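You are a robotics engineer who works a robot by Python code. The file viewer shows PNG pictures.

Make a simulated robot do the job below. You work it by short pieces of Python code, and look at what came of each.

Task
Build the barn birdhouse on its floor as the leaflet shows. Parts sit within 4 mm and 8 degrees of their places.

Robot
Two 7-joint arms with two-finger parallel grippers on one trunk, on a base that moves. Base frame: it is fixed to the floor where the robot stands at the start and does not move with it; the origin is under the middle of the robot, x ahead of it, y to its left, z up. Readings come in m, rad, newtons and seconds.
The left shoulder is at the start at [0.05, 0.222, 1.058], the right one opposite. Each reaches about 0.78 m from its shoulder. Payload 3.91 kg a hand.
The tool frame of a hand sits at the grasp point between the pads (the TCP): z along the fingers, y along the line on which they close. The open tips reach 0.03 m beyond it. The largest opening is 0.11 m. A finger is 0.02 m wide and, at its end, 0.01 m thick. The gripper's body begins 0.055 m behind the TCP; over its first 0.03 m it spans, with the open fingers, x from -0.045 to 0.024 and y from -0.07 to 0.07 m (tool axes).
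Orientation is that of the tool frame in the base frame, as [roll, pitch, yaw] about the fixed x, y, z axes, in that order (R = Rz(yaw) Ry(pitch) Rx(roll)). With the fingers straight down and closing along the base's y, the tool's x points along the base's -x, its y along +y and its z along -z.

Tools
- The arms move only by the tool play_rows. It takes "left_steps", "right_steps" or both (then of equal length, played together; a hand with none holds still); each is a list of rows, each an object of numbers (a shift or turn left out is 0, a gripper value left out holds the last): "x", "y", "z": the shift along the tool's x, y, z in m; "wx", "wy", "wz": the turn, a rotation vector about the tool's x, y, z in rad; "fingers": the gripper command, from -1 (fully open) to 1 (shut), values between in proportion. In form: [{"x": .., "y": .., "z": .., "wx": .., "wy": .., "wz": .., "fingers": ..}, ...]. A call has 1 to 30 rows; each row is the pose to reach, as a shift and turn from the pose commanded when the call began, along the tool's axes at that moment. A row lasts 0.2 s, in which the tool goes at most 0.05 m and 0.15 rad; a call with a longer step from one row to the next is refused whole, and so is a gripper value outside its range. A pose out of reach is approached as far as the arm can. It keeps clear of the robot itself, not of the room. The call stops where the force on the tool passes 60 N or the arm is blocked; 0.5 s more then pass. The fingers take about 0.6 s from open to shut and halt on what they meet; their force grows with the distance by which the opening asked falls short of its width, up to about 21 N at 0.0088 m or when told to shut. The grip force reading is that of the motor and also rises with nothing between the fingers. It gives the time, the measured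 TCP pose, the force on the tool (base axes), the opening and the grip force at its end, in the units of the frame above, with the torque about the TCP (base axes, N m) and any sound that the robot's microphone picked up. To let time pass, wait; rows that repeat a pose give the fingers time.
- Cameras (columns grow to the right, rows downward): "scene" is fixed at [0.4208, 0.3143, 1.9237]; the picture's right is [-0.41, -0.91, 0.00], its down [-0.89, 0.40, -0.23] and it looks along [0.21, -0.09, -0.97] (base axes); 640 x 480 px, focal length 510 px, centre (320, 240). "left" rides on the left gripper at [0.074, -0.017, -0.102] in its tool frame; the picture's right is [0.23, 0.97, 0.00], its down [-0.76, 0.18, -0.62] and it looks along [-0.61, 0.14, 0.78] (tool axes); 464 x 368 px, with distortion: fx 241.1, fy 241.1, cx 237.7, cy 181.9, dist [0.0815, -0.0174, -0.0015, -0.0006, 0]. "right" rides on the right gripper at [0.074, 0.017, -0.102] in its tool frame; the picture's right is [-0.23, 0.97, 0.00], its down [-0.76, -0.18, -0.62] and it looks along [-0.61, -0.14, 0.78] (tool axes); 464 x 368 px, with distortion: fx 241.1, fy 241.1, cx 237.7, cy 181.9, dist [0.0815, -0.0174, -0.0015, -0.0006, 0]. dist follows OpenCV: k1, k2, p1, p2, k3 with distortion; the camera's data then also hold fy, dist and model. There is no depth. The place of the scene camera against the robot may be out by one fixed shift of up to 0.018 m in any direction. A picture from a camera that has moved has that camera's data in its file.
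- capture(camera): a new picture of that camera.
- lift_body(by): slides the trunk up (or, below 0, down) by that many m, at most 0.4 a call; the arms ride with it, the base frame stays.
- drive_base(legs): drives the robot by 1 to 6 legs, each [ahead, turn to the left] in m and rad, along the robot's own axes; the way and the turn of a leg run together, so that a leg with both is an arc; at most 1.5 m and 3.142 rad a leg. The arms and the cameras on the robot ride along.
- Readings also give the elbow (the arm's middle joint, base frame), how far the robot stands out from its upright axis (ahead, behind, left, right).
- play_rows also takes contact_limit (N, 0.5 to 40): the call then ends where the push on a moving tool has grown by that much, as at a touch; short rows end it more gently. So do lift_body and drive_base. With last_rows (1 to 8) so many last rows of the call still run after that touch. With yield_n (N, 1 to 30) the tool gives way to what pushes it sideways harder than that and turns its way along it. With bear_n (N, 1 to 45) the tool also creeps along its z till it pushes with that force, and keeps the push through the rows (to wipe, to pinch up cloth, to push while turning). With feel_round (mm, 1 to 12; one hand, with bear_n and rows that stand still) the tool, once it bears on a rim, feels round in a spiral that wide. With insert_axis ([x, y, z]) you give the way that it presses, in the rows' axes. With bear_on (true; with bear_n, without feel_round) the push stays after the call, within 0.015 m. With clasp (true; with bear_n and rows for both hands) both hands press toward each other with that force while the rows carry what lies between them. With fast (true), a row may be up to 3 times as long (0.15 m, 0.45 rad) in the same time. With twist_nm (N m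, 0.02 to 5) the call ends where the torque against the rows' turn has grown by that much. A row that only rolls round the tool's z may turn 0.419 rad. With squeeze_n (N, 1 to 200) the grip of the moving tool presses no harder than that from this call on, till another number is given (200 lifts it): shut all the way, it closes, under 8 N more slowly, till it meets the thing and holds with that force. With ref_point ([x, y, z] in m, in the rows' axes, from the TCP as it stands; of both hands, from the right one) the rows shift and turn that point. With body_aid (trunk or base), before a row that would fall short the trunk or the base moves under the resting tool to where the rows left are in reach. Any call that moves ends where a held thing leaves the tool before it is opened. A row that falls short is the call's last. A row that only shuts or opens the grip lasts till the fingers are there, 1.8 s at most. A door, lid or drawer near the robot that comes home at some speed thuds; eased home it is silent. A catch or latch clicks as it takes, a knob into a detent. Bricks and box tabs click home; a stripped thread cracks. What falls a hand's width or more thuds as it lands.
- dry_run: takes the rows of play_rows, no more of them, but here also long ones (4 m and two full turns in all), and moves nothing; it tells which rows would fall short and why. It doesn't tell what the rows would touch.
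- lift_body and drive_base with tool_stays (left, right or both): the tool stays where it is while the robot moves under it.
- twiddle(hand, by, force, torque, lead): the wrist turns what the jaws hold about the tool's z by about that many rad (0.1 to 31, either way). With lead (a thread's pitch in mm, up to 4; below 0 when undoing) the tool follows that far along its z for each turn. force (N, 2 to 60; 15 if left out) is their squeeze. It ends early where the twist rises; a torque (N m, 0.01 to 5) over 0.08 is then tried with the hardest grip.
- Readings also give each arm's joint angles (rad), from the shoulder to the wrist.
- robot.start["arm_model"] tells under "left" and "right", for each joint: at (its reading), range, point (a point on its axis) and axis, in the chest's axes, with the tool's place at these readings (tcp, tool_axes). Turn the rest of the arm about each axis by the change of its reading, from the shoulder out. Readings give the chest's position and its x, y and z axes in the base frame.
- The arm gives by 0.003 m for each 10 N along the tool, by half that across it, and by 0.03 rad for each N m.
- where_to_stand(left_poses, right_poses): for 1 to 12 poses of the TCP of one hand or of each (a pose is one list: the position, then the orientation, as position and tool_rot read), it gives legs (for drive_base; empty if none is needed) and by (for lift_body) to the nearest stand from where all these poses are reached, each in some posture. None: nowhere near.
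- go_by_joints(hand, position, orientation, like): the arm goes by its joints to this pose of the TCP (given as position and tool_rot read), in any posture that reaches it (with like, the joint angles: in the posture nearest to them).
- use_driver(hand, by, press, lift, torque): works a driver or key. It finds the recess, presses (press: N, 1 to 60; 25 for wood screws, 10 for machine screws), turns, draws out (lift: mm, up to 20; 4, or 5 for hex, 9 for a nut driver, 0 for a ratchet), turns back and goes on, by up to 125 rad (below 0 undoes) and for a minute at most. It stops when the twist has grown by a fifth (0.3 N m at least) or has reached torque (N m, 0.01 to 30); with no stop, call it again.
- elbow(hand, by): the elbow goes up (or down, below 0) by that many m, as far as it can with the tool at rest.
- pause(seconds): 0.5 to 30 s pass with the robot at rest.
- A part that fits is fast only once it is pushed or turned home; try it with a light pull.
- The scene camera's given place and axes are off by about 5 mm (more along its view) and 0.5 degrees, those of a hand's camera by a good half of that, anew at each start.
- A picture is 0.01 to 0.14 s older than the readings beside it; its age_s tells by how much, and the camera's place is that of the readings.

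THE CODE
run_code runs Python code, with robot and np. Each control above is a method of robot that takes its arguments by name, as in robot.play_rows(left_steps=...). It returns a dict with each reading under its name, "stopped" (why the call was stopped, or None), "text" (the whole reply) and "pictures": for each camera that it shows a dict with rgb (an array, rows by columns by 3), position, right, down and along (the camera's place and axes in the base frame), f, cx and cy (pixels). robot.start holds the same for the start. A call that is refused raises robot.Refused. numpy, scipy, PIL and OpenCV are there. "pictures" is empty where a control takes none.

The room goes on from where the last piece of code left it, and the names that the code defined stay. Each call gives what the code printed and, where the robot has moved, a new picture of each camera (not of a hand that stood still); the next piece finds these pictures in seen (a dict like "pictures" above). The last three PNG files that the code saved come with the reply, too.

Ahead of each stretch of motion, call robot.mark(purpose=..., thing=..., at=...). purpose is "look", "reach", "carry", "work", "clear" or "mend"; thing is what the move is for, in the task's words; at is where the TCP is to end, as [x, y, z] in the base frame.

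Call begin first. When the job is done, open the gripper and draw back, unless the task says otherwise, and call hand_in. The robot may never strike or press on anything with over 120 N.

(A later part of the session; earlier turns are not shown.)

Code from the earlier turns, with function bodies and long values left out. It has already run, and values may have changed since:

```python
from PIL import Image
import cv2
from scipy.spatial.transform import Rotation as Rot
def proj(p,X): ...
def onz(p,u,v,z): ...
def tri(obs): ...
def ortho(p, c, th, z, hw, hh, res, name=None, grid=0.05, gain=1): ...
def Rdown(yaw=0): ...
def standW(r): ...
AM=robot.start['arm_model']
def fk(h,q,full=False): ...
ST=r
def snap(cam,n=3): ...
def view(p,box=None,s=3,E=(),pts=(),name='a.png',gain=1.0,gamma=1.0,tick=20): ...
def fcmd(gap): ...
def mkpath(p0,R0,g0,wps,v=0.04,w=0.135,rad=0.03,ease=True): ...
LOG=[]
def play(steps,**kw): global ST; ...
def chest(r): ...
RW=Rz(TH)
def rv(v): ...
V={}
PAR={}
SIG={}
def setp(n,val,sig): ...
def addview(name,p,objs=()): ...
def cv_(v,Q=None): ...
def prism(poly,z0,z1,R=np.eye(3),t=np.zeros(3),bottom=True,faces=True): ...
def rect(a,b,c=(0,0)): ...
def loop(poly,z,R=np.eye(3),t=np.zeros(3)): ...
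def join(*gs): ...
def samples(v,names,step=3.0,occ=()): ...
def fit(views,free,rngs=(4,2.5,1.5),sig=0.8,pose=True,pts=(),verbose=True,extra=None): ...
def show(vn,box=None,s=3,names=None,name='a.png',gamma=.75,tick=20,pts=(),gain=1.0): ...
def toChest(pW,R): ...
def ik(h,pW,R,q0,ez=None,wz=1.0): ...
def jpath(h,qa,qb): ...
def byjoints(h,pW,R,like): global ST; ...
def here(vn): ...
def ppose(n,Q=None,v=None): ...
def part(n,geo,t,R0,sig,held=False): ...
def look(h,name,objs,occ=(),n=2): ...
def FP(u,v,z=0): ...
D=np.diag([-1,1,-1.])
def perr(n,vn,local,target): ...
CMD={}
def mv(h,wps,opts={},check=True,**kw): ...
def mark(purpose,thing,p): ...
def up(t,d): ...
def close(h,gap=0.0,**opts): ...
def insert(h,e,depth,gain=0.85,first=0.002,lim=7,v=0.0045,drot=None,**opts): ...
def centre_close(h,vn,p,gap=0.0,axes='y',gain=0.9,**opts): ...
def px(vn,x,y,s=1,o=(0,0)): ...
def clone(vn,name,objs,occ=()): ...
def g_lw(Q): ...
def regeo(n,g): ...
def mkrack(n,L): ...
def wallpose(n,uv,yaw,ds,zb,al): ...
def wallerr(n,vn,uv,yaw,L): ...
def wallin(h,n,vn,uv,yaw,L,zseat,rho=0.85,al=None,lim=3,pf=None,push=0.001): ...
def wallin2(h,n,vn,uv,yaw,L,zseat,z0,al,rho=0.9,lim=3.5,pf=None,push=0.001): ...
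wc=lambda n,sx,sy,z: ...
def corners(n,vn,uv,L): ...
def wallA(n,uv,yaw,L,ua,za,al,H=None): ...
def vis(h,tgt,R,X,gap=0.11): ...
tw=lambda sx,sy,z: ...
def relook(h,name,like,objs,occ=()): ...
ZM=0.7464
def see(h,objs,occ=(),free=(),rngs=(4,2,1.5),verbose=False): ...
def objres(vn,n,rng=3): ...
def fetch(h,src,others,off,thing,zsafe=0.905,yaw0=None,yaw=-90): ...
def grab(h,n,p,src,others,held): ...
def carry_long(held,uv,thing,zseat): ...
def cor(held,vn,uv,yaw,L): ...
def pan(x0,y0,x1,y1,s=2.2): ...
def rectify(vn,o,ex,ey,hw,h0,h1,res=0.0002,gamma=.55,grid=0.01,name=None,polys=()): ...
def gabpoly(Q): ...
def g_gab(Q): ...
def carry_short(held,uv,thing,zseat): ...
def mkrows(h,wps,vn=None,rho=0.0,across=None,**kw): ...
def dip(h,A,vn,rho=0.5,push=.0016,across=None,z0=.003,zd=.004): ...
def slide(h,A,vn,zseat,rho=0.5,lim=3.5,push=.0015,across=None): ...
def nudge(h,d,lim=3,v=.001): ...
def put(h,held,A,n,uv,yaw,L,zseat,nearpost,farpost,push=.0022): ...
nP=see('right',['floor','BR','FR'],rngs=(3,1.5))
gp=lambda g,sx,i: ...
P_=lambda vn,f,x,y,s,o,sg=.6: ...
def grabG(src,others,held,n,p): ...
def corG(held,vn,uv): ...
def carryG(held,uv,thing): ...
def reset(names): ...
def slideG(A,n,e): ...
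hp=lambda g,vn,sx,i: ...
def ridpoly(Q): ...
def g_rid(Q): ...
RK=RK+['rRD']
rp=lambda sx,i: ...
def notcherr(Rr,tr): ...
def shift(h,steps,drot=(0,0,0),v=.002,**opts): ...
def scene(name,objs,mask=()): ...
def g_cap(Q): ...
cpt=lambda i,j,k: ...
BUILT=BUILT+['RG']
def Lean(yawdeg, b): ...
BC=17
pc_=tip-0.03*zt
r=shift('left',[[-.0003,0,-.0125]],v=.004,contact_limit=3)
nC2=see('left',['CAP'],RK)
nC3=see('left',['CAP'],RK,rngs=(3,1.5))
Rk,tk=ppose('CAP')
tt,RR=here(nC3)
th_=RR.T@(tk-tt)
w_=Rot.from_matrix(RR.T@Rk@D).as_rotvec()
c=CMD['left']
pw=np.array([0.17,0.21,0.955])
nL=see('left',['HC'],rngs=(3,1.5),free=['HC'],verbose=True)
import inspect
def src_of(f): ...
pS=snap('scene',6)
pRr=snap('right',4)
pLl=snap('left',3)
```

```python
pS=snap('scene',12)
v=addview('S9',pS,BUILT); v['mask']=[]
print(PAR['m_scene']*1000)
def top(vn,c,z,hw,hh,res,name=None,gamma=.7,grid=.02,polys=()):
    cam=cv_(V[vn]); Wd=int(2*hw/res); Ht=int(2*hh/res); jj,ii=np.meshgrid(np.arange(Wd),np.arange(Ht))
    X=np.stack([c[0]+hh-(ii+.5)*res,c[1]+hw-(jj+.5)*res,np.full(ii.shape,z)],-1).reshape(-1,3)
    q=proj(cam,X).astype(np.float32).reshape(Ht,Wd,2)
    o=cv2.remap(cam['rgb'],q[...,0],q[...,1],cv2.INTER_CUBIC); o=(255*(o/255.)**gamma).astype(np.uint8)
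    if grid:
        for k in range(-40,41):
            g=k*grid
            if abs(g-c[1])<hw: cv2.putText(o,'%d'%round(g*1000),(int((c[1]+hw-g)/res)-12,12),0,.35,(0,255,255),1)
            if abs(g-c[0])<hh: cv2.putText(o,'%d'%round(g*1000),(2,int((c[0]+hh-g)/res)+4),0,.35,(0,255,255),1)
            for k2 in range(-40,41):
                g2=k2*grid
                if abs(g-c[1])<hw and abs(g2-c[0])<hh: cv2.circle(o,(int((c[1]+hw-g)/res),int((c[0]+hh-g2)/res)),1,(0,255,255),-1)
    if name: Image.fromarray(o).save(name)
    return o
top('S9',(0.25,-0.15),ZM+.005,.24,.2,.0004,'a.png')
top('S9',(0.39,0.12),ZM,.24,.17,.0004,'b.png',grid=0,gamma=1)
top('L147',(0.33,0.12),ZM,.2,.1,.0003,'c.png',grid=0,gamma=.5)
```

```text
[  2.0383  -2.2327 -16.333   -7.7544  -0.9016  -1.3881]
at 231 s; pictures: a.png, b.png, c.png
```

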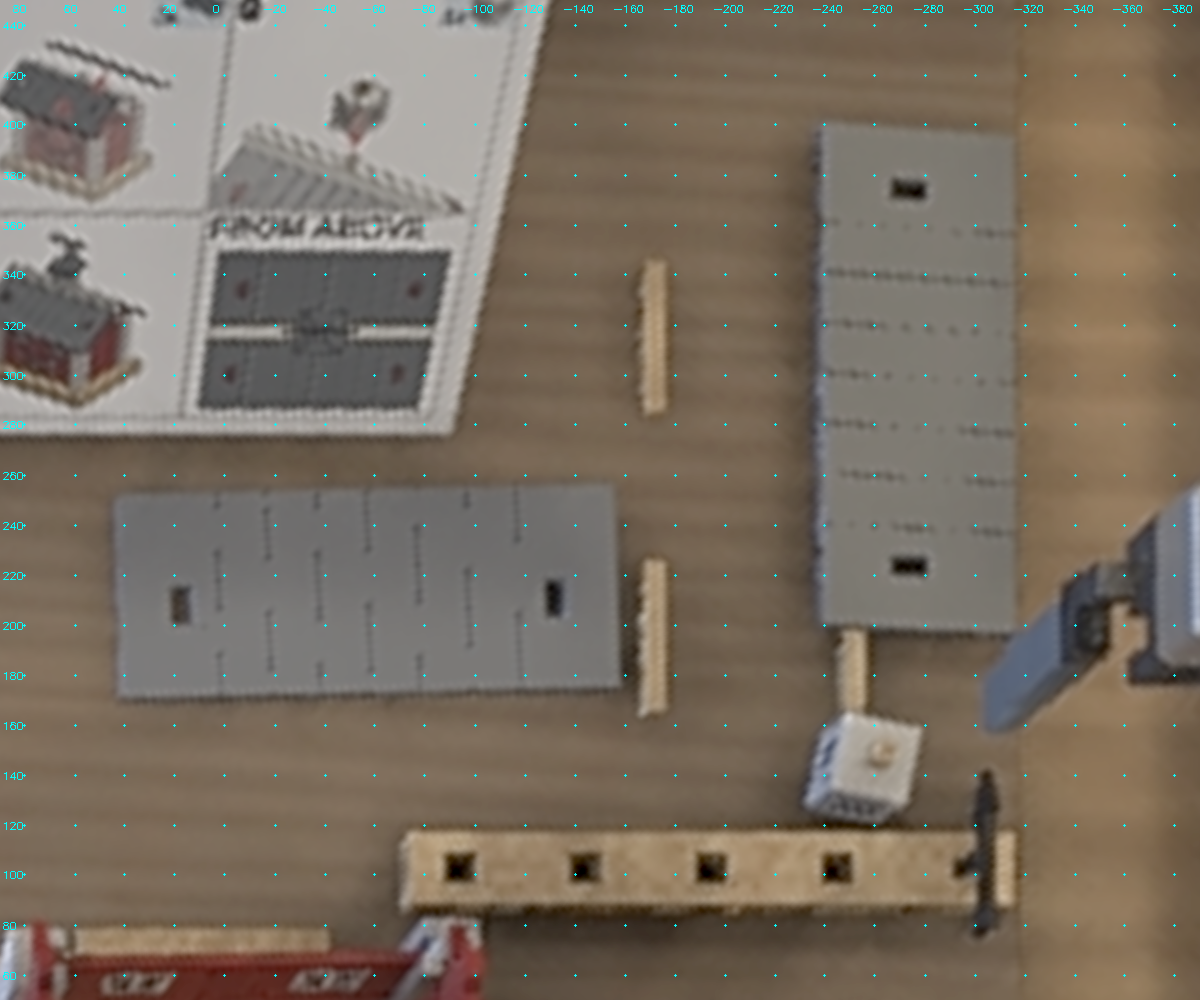

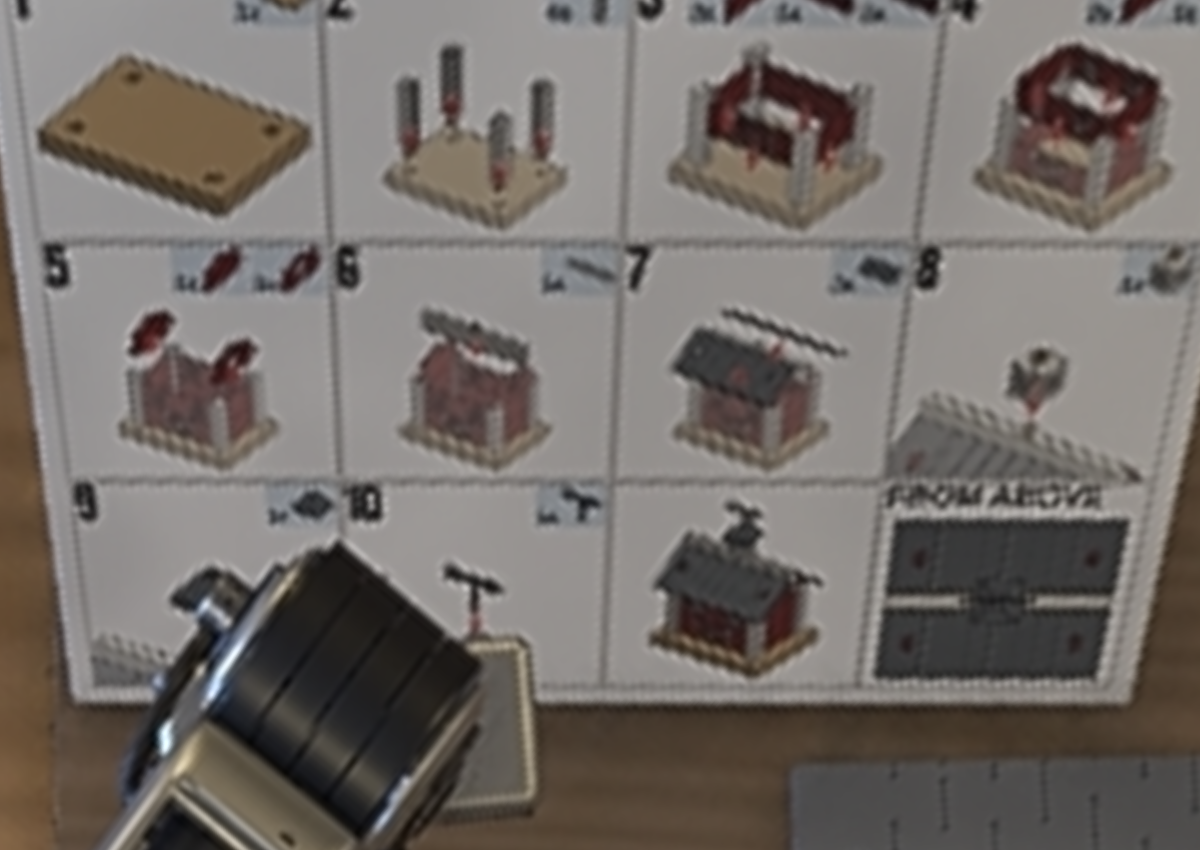

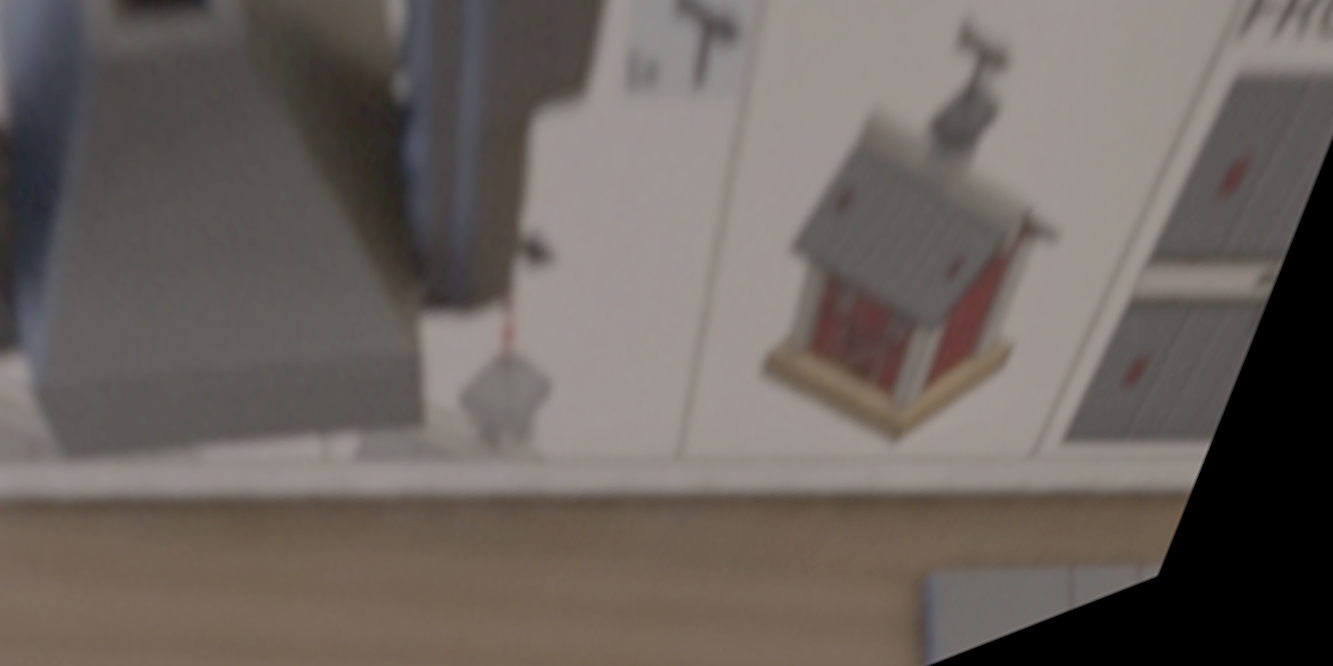

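```python
setp('roof_d',[.100,.037,.046,.005,.075,.004,.008],[.002,.002,.002,.0015,.0003,.001,.001])
def g_roof(Q):
    L,wr,we,t,c,hx,hy=Q['roof_d']
    g=prism([[L,wr],[-L,wr],[-L,-we],[L,-we]],0,t)
    return join(g,loop(rect(hx,hy,(c,0)),t),loop(rect(hx,hy,(-c,0)),t))
# A: ridge side toward -u  -> local y = -u, local x = +v
RA0=np.array([[0,-1,0],[1,0,0],[0,0,1.]])
part('RA',g_roof,[.2095,-.0572,ZM],rv([0,0,.019])@RA0,[.003,.003,.0005,.002,.002,.02])
# B: ridge side toward +v -> local y=+v, x=+u, tilted
part('RB',g_roof,[.297,-.271,ZM+.0065],rv([0,0,-.003])@rv([.14,0,0]),[.003,.003,.003,.05,.01,.02])
look('right','R148',['RA','RB'],n=5)
clone('S9','S9r',['RA','RB']); V['S9r']['mask']=[]
for n_ in ['R5','R15','R20','R13',nP,'R25','R27']:
    print(n_, V[n_]['P0'].round(3), [len(samples(V[n_],[o_],3.0)[0]) for o_ in ('RA','RB')])
a=show('R148',(200,40,464,220),4,name='a.png')
show('S9r',(220,20,380,200),6,name='b.png');
```

```text
R5 [ 0.098 -0.09   0.907] [147, 55]
R15 [ 0.1   -0.193  0.854] [47, 177]
R20 [ 0.099 -0.24   0.855] [119, 43]
R13 [0.041 0.087 0.877] [129, 0]
R129 [ 0.111 -0.3    0.955] [91, 91]
R25 [ 0.032 -0.225  0.801] [0, 0]
R27 [-0.013  0.085  0.922] [41, 0]
at 231 s; pictures: a.png, b.png
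```

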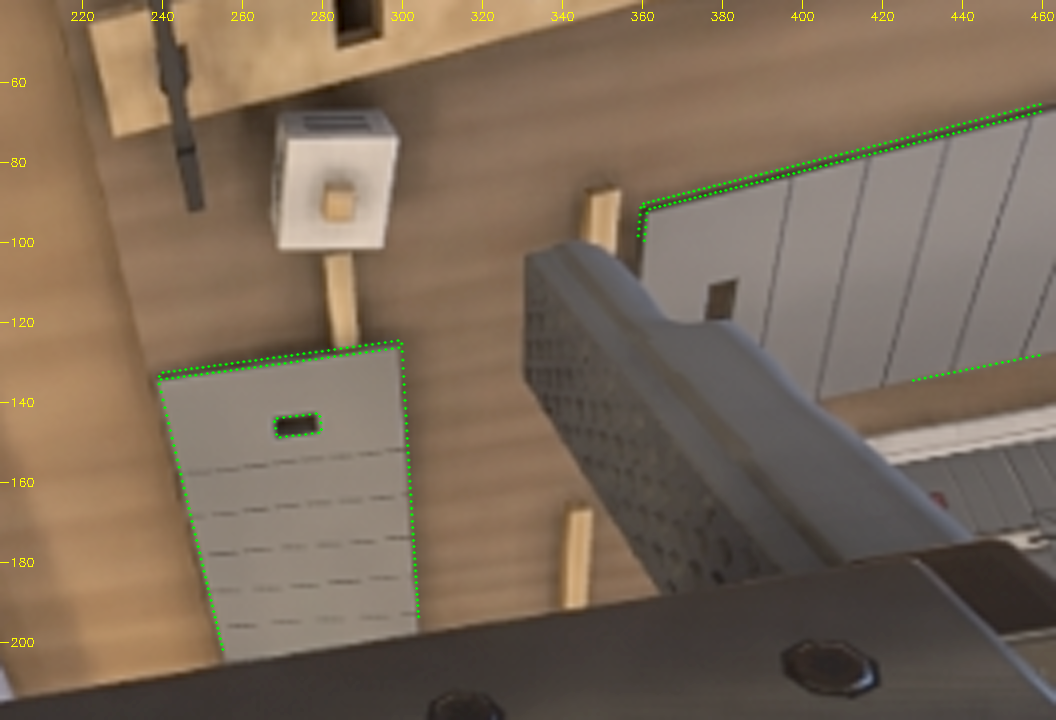

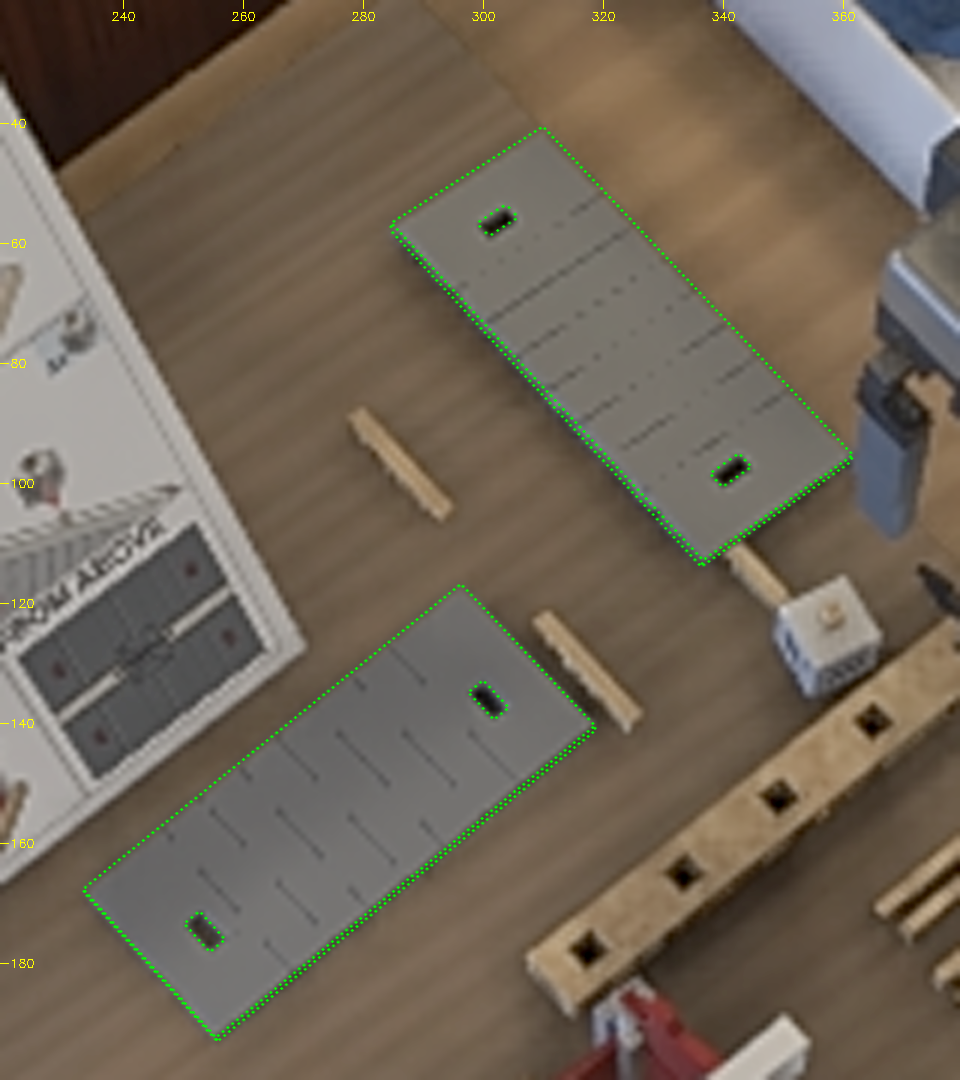

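```python
RV=[]
for n_ in ['R5','R15','R20','R13','R129']:
    clone(n_,n_+'f',['RA','RB']); SIG['v_'+n_+'f'][:]=[4e-4]*3+[1.5e-3]*3; RV.append(n_+'f')
fit(['S9r','R148']+RV,['RA','RB','roof_d'],rngs=(4,2.5,1.5,1.5),verbose=2)
show('R5f',(0,60,464,260),2.6,name='a.png');show('R15f',(0,60,464,260),2.6,name='b.png');show('R20f',(0,60,464,260),2.6,name='c.png');
```

```text
{'S9r': (147, 0.21), 'R148': (89, 0.1), 'R5f': (130, 0.09), 'R15f': (188, 0.08), 'R20f': (168, 0.07), 'R13f': (74, 0.07), 'R129f': (88, 0.09)}
  RA [209.3 -57.3 746.5   0.5   0.4   3.2] +- [0.3 0.2 0.3 1.7 1.9 1.7]
  RB [ 296.6 -271.3  751.7   -7.4    7.1    2.8] +- [0.3 0.3 0.5 3.7 3.2 2. ]
  roof_d [100.1  36.7  45.4   4.9  74.9   4.    7.4] +- [0.1 0.1 0.2 0.1 0.1 0.1 0.1]
  v_R148 [-0.2  0.3 -0.5  0.   0.3  0.3] +- [0.4 0.4 0.6 0.9 1.  0.9]
  v_R5f [-0.1  0.2 -0.   0.6  0.7  1. ] +- [0.3 0.3 0.3 1.  1.2 1.1]
  v_R15f [ 0.6  0.5  0.1 -0.1  0.2  0.5] +- [0.3 0.2 0.3 1.4 1.3 1.3]
  v_R20f [-0.1  1.   0.7 -0.1  0.2  0.7] +- [0.3 0.3 0.3 1.2 1.3 1.1]
  v_R13f [-0.2  0.7  0.5  0.8  1.5 -0.5] +- [0.3 0.3 0.3 1.4 1.2 1.2]
  v_R129f [-0.4  0.7 -0.2  2.2  1.6  1.3] +- [0.3 0.3 0.4 1.2 1.2 1.1]
at 231 s; pictures: a.png, b.png, c.png
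```

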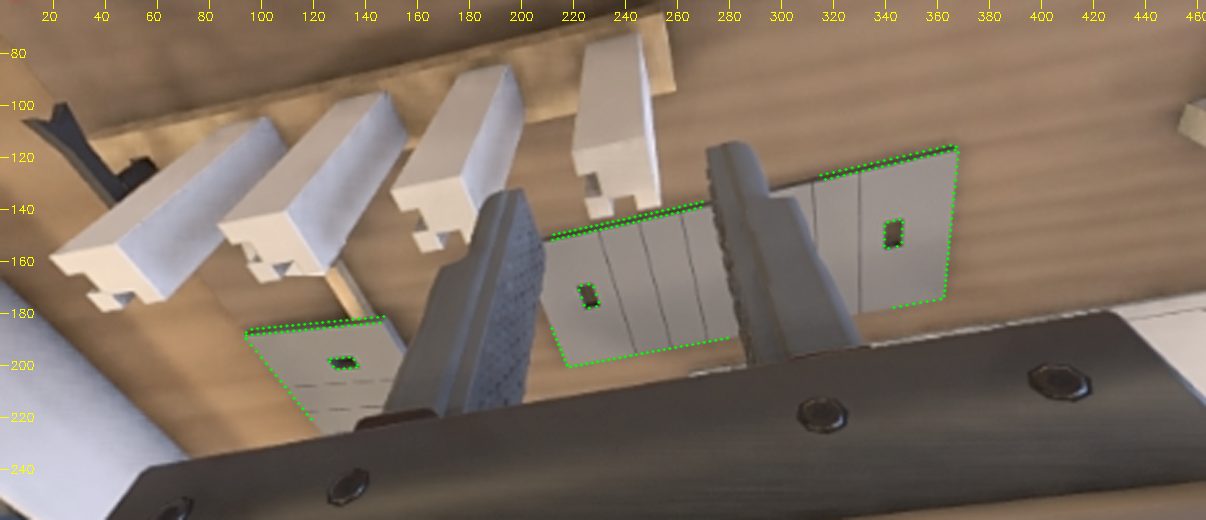

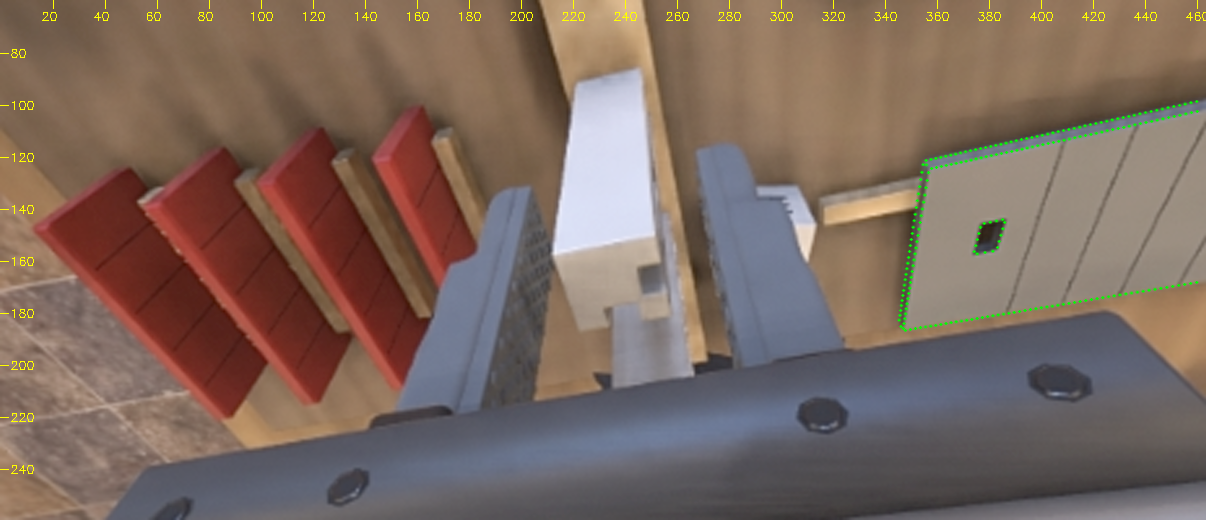

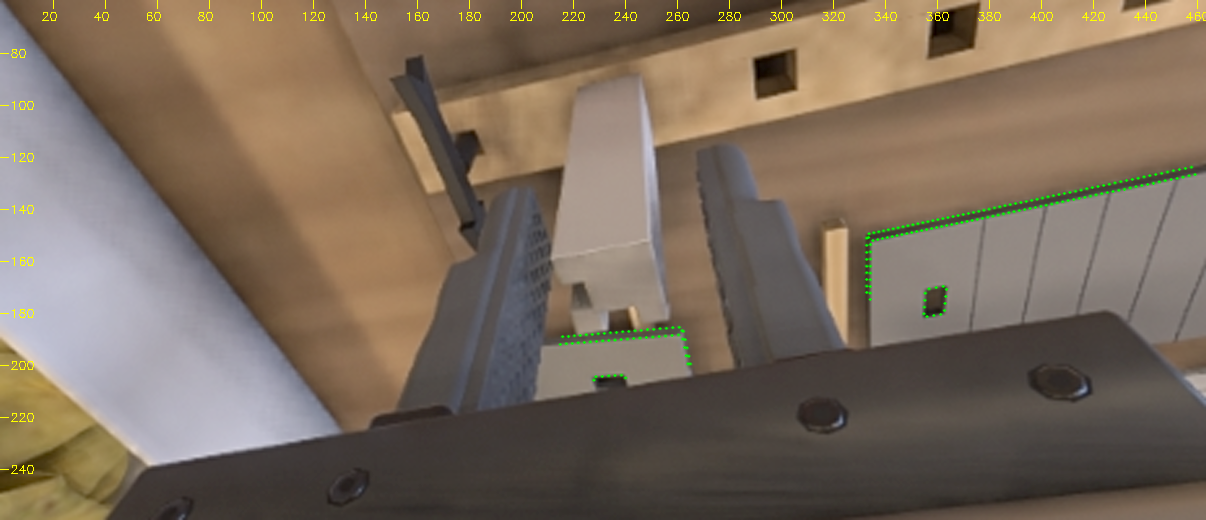

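```python
for k in ['FL','BL','FR','BR','WB2','WR2','WF2','WL2']: print(k,(PAR[k]*1000).round(1),(SIG[k]*1000).round(1))
for k in ['GL','GR','RG','gab']: print(k,(SIG[k]*1000).round(1))
show('S9',(250,170,380,300),8,name='a.png')
print([ (n_,V[n_]['P0'].round(3)) for n_ in ['R125','R126','R127','R128','L139','L140','L141','L142']])
show('R128',(100,0,400,220),4,name='b.png',names=[]);show('R126',(100,0,400,220),4,name='c.png',names=[]);
```

```text
FL [-60.7  83.1 861.1   6.3  -6.6   2.4] [ 2.   2.   0.3 15.  20.  30. ]
BL [ 40.   84.6 861.1  -9.1   4.7  30. ] [ 2.   2.   0.3 15.  20.  30. ]
FR [-61.4 -66.9 861.2  12.8 -15.1  -4.5] [ 2.   2.   0.3 15.  20.  30. ]
BR [ 43.6 -65.  861.1  -1.   -0.2   0.9] [ 2.   2.   0.3 15.  20.  30. ]
WB2 [ 41.5   8.7 850.5  -4.3   4.7  11.3] [ 1.  1.  1. 10. 30. 10.]
WR2 [ -9.8 -66.6 850.2  20.6  -0.1   1.6] [ 1.  1.  1. 30. 10. 10.]
WF2 [-60.9   9.5 849.6   5.4  -5.3   4. ] [ 1.  1.  1. 10. 30. 10.]
WL2 [-10.   83.6 850.3   0.    0.    0. ] [ 1.  1.  1. 30. 10. 10.]
GL [ 1.5  1.   0.5  5.  60.  15. ]
GR [ 1.5  1.   0.5  5.  60.  15. ]
RG [ 1.5  1.   1.   4.  30.  10. ]
gab [ 0.3  2.   1.  20.   1.   2.   2.   1.   1.   2. ]
[('R125', array([-0.075, -0.225,  0.795])), ('R126', array([-0.013, -0.067,  0.918])), ('R127', array([-0.017, -0.066,  0.91 ])), ('R128', array([-0.01 , -0.065,  0.857])), ('L139', array([0.181, 0.238, 0.794])), ('L140', array([0.18 , 0.237, 0.794])), ('L141', array([-0.01 ,  0.017,  0.955])), ('L142', array([-0.011,  0.019,  0.948]))]
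at 231 s; pictures: a.png, b.png, c.png
```

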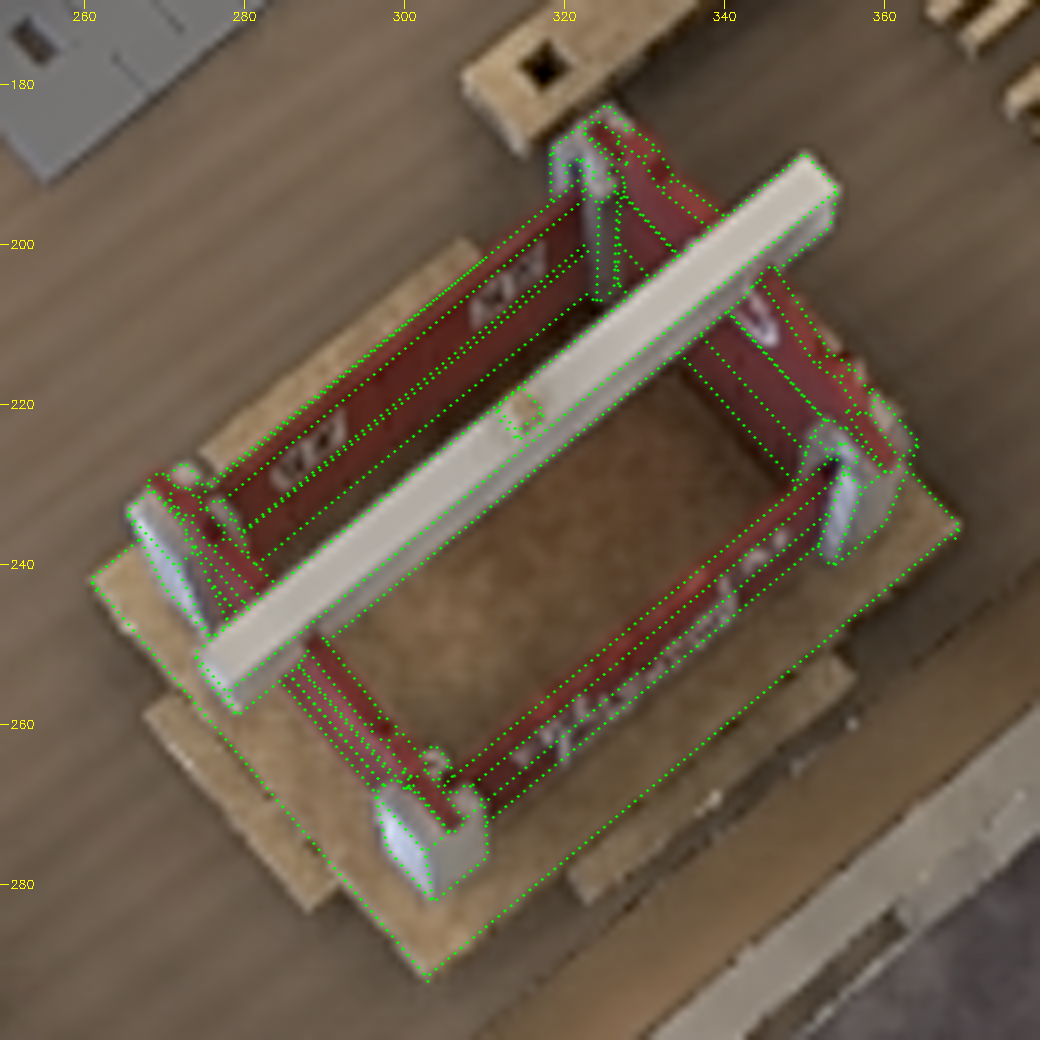

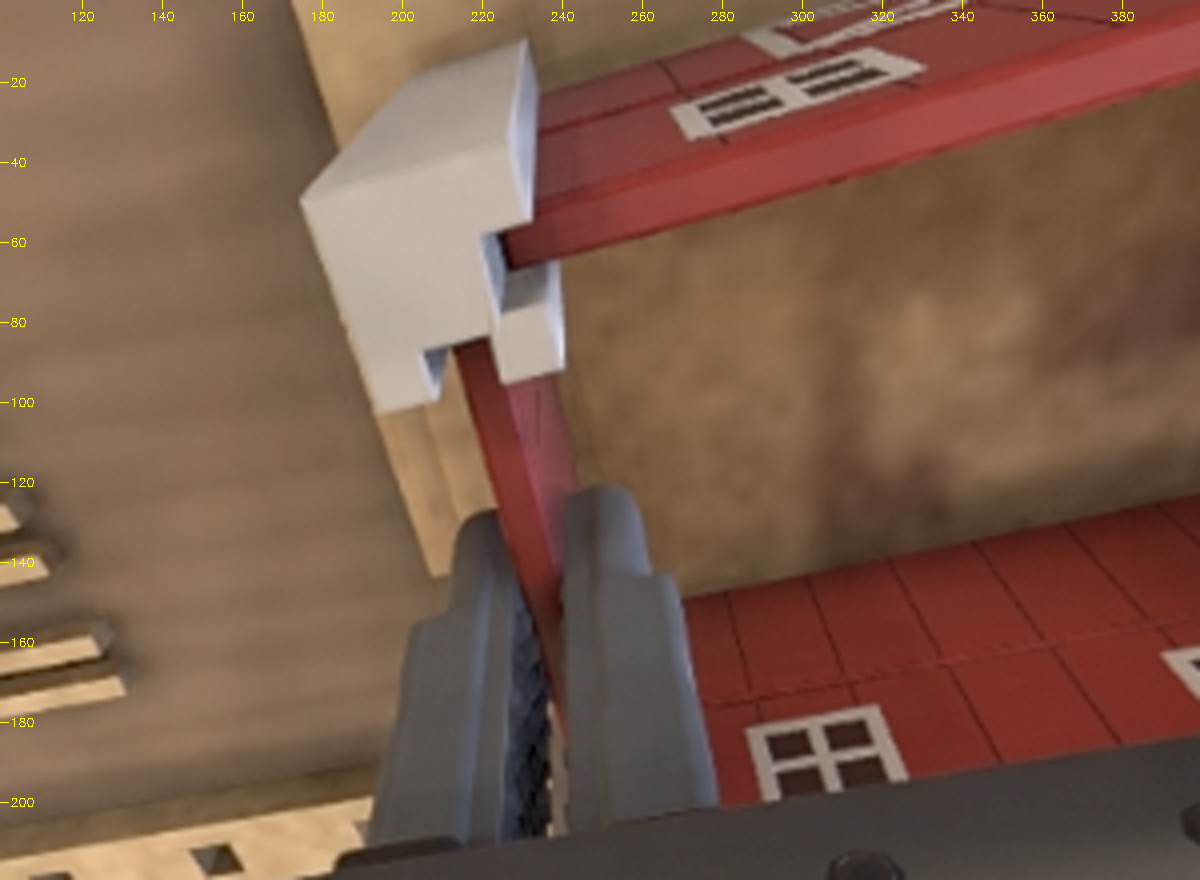

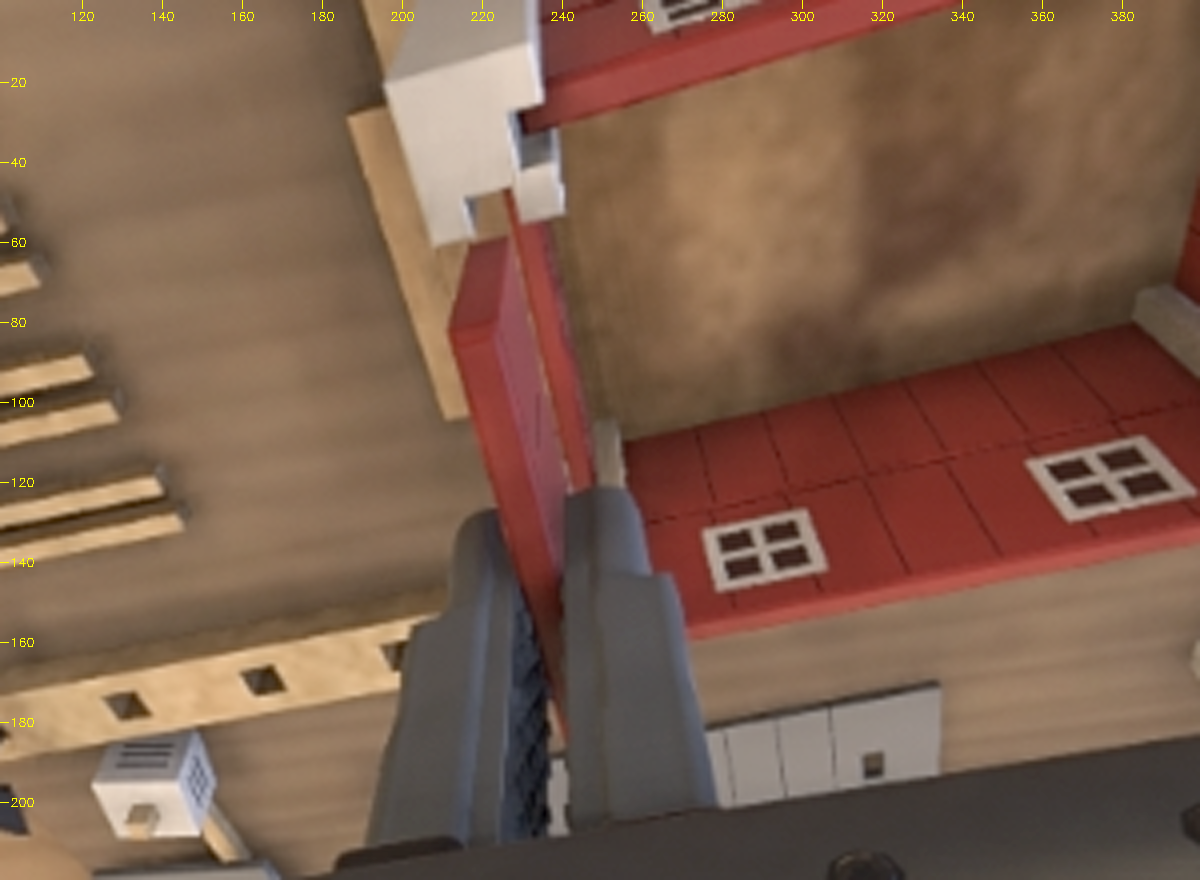

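```python
print(ST['text'])
for r_ in LOG:
    if r_['stopped'] and ('base' in r_['text'] or 'scanner' in r_['text']): print('---',r_['stopped'],'|',[l for l in r_['text'].split('\n') if not l.startswith(('left_','right_'))])
view(pS,None,2,name='a.png',gamma=.8)
print(AM['right']['range'])
```

```text
t: 231.5
left_position: [0.7812, 0.4617, 0.9537]
left_tool_rot: [-3.141, 0.302, -2.77]
left_force: [0.4, 0.3, -0.5]
left_ft_torque: [-0.02, 0.01, -0.02]
left_finger_gap: 0.0416
left_finger_force: 20.8
left_joint angles: [1.702, 0.602, -1.593, 1.237, 1.456, -1.429, 0.733]
left_elbow: [0.4535, 0.5225, 1.1088]
right_position: [0.8672, -0.0436, 0.9552]
right_tool_rot: [-3.138, 0.0, -2.851]
right_force: [-0.4, 1.3, 0.1]
right_ft_torque: [-0.01, -0.01, -0.04]
right_finger_gap: 0.1101
right_finger_force: 0.0
right_joint angles: [1.623, 0.712, -1.419, 1.208, -1.602, 1.761, -2.653]
right_elbow: [0.6521, -0.2278, 1.0908]
left joints allow a turn about the tool's z of: [3.665, -2.269]
trunk travel left (down, up): [-0.315, 0.168]
robot x, y, heading: [0.2603, 0.0781, 0.277]
stands out: [0.63, 0.293, 0.437, 0.466]
chest position: [0.2628, 0.0783, 1.0756]
chest axes: [[0.9607, 0.2777, 0.0002], [-0.2777, 0.9607, 0.0], [-0.0002, -0.0001, 1.0]]
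stops so far: 1
[[-1.15192, 2.96706], [-0.40143, 2.56563], [-2.56563, 2.56563], [0.03491, 2.51327], [-2.86234, 2.86234], [-2.00713, 2.00713], [-3.00197, 3.00197]]
at 231 s; pictures: a.png
```

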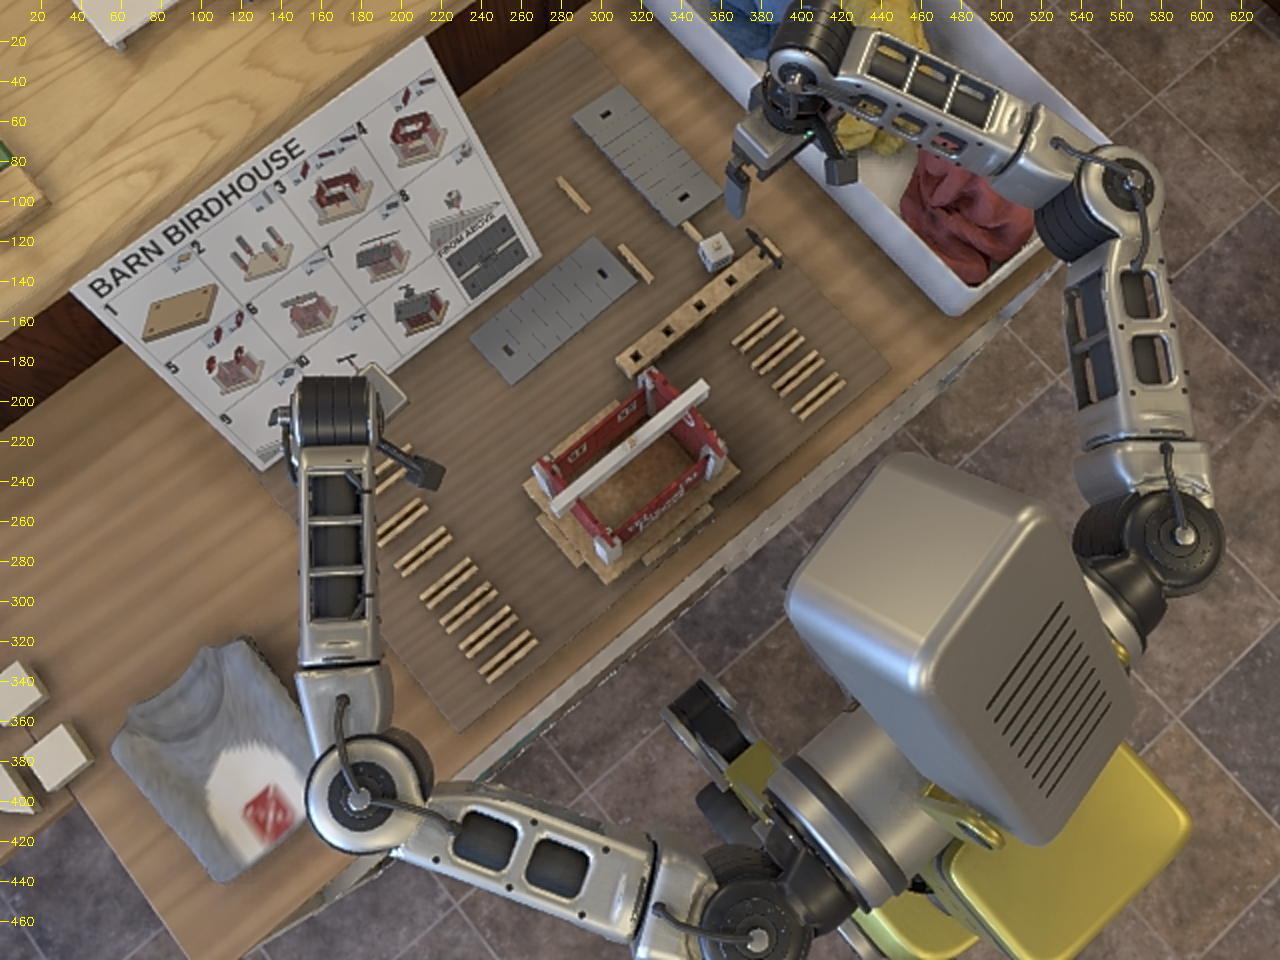

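```python
view(robot.start['pictures']['left'],None,2,name='a.png',gamma=.6)
view(robot.start['pictures']['right'],None,2,name='b.png',gamma=.7)
view(robot.start['pictures']['scene'],None,2,name='c.png',gamma=.7)
print(robot.start['text'][:3000])
for i,r_ in enumerate(LOG[:4]): print(i,r_['stopped'],[l for l in r_['text'].split('\n') if not l.startswith(('left_','right_'))])
c9=cv_(V['S9'])
for a,b in [(350,340),(333,357),(378,372),(372,395)]: print(onz(c9,a,b,0.1).round(3),onz(c9,a,b,0.2).round(3))
print(onz(c9,380,300,.745),onz(c9,240,392,.745))
```

```text
t: 0.0
left_position: [0.3922, 0.4236, 1.0279]
left_tool_rot: [-3.141, -0.001, -3.139]
left_force: [-0.1, 0.2, 0.1]
left_ft_torque: [-0.02, 0.02, -0.04]
left_finger_gap: 0.11
left_finger_force: 0.1
left_joint angles: [-0.229, 2.157, 0.272, 1.646, 2.138, -1.531, 0.213]
left_elbow: [0.1107, 0.4655, 1.2163]
right_position: [0.2843, -0.3268, 1.0183]
right_tool_rot: [3.138, 0.001, 3.141]
right_force: [-0.6, 0.6, -0.3]
right_ft_torque: [-0.05, 0.02, -0.02]
right_finger_gap: 0.1101
right_finger_force: 0.1
right_joint angles: [0.166, 1.979, 0.225, 2.218, -1.007, 1.621, -2.466]
right_elbow: [0.0489, -0.4947, 1.1817]
trunk travel left (down, up): [-0.3, 0.182]
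robot x, y, heading: [0.0015, -0.0005, 0.003]
stands out: [0.437, 0.293, 0.535, 0.567]
chest position: [-0.0009, 0.0001, 1.0579]
chest axes: [[1.0, 0.0, 0.0], [0.0, 1.0, 0.0], [0.0, 0.0, 1.0]]
0 None ['t: 9.4', "right joints allow a turn about the tool's z of: [5.061, -0.873]", 'trunk travel left (down, up): [-0.3, 0.182]', 'robot x, y, heading: [0.2603, 0.0781, 0.277]', 'stands out: [0.49, 0.293, 0.535, 0.437]', 'chest position: [0.2629, 0.0785, 1.0591]', 'chest axes: [[0.9607, 0.2777, 0.0], [-0.2777, 0.9607, -0.0001], [0.0, 0.0001, 1.0]]', 'stops so far: 1']
1 None ['t: 10.2', 'right hand out of reach, approached as far as the arm can: row 1 (row 1: joint 1, 2 at its end (1 is at the shoulder); short by 0.022 m and 0.0 rad)', "right joints allow a turn about the tool's z of: [5.061, -0.873]", 'trunk travel left (down, up): [-0.3, 0.182]', 'robot x, y, heading: [0.2603, 0.0781, 0.277]', 'stands out: [0.491, 0.293, 0.535, 0.437]', 'chest position: [0.2629, 0.0785, 1.0591]', 'chest axes: [[0.9607, 0.2777, 0.0], [-0.2777, 0.9607, 0.0], [0.0, 0.0, 1.0]]', 'stops so far: 1']
2 None ['t: 16.4', 'trunk travel left (down, up): [-0.3, 0.182]', 'robot x, y, heading: [0.2603, 0.0781, 0.277]', 'stands out: [0.453, 0.293, 0.535, 0.55]', 'chest position: [0.2634, 0.079, 1.0563]', 'chest axes: [[0.9607, 0.2777, 0.0], [-0.2777, 0.9607, 0.0001], [0.0, -0.0001, 1.0]]', 'stops so far: 1']
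3 None ['t: 18.6', "right joints allow a turn about the tool's z of: [5.236, -0.698]", 'trunk travel left (down, up): [-0.3, 0.182]', 'robot x, y, heading: [0.2603, 0.0781, 0.277]', 'stands out: [0.581, 0.293, 0.535, 0.352]', 'chest position: [0.2634, 0.079, 1.0561]', 'chest axes: [[0.9607, 0.2777, 0.0001], [-0.2777, 0.9607, 0.0001], [0.0, -0.0001, 1.0]]', 'stops so far: 1']
[-0.245  0.057  0.1  ] [-0.243  0.063  0.2  ]
[-0.25  0.14  0.1 ] [-0.248  0.141  0.2  ]
[-0.388  0.055  0.1  ] [-0.379  0.061  0.2  ]
[-0.432  0.121  0.1  ] [-0.42   0.123  0.2  ]
[-0.2111 -0.0142  0.745 ] [-0.1626  0.3539  0.745 ]
at 231 s; pictures: a.png, b.png, c.png
```

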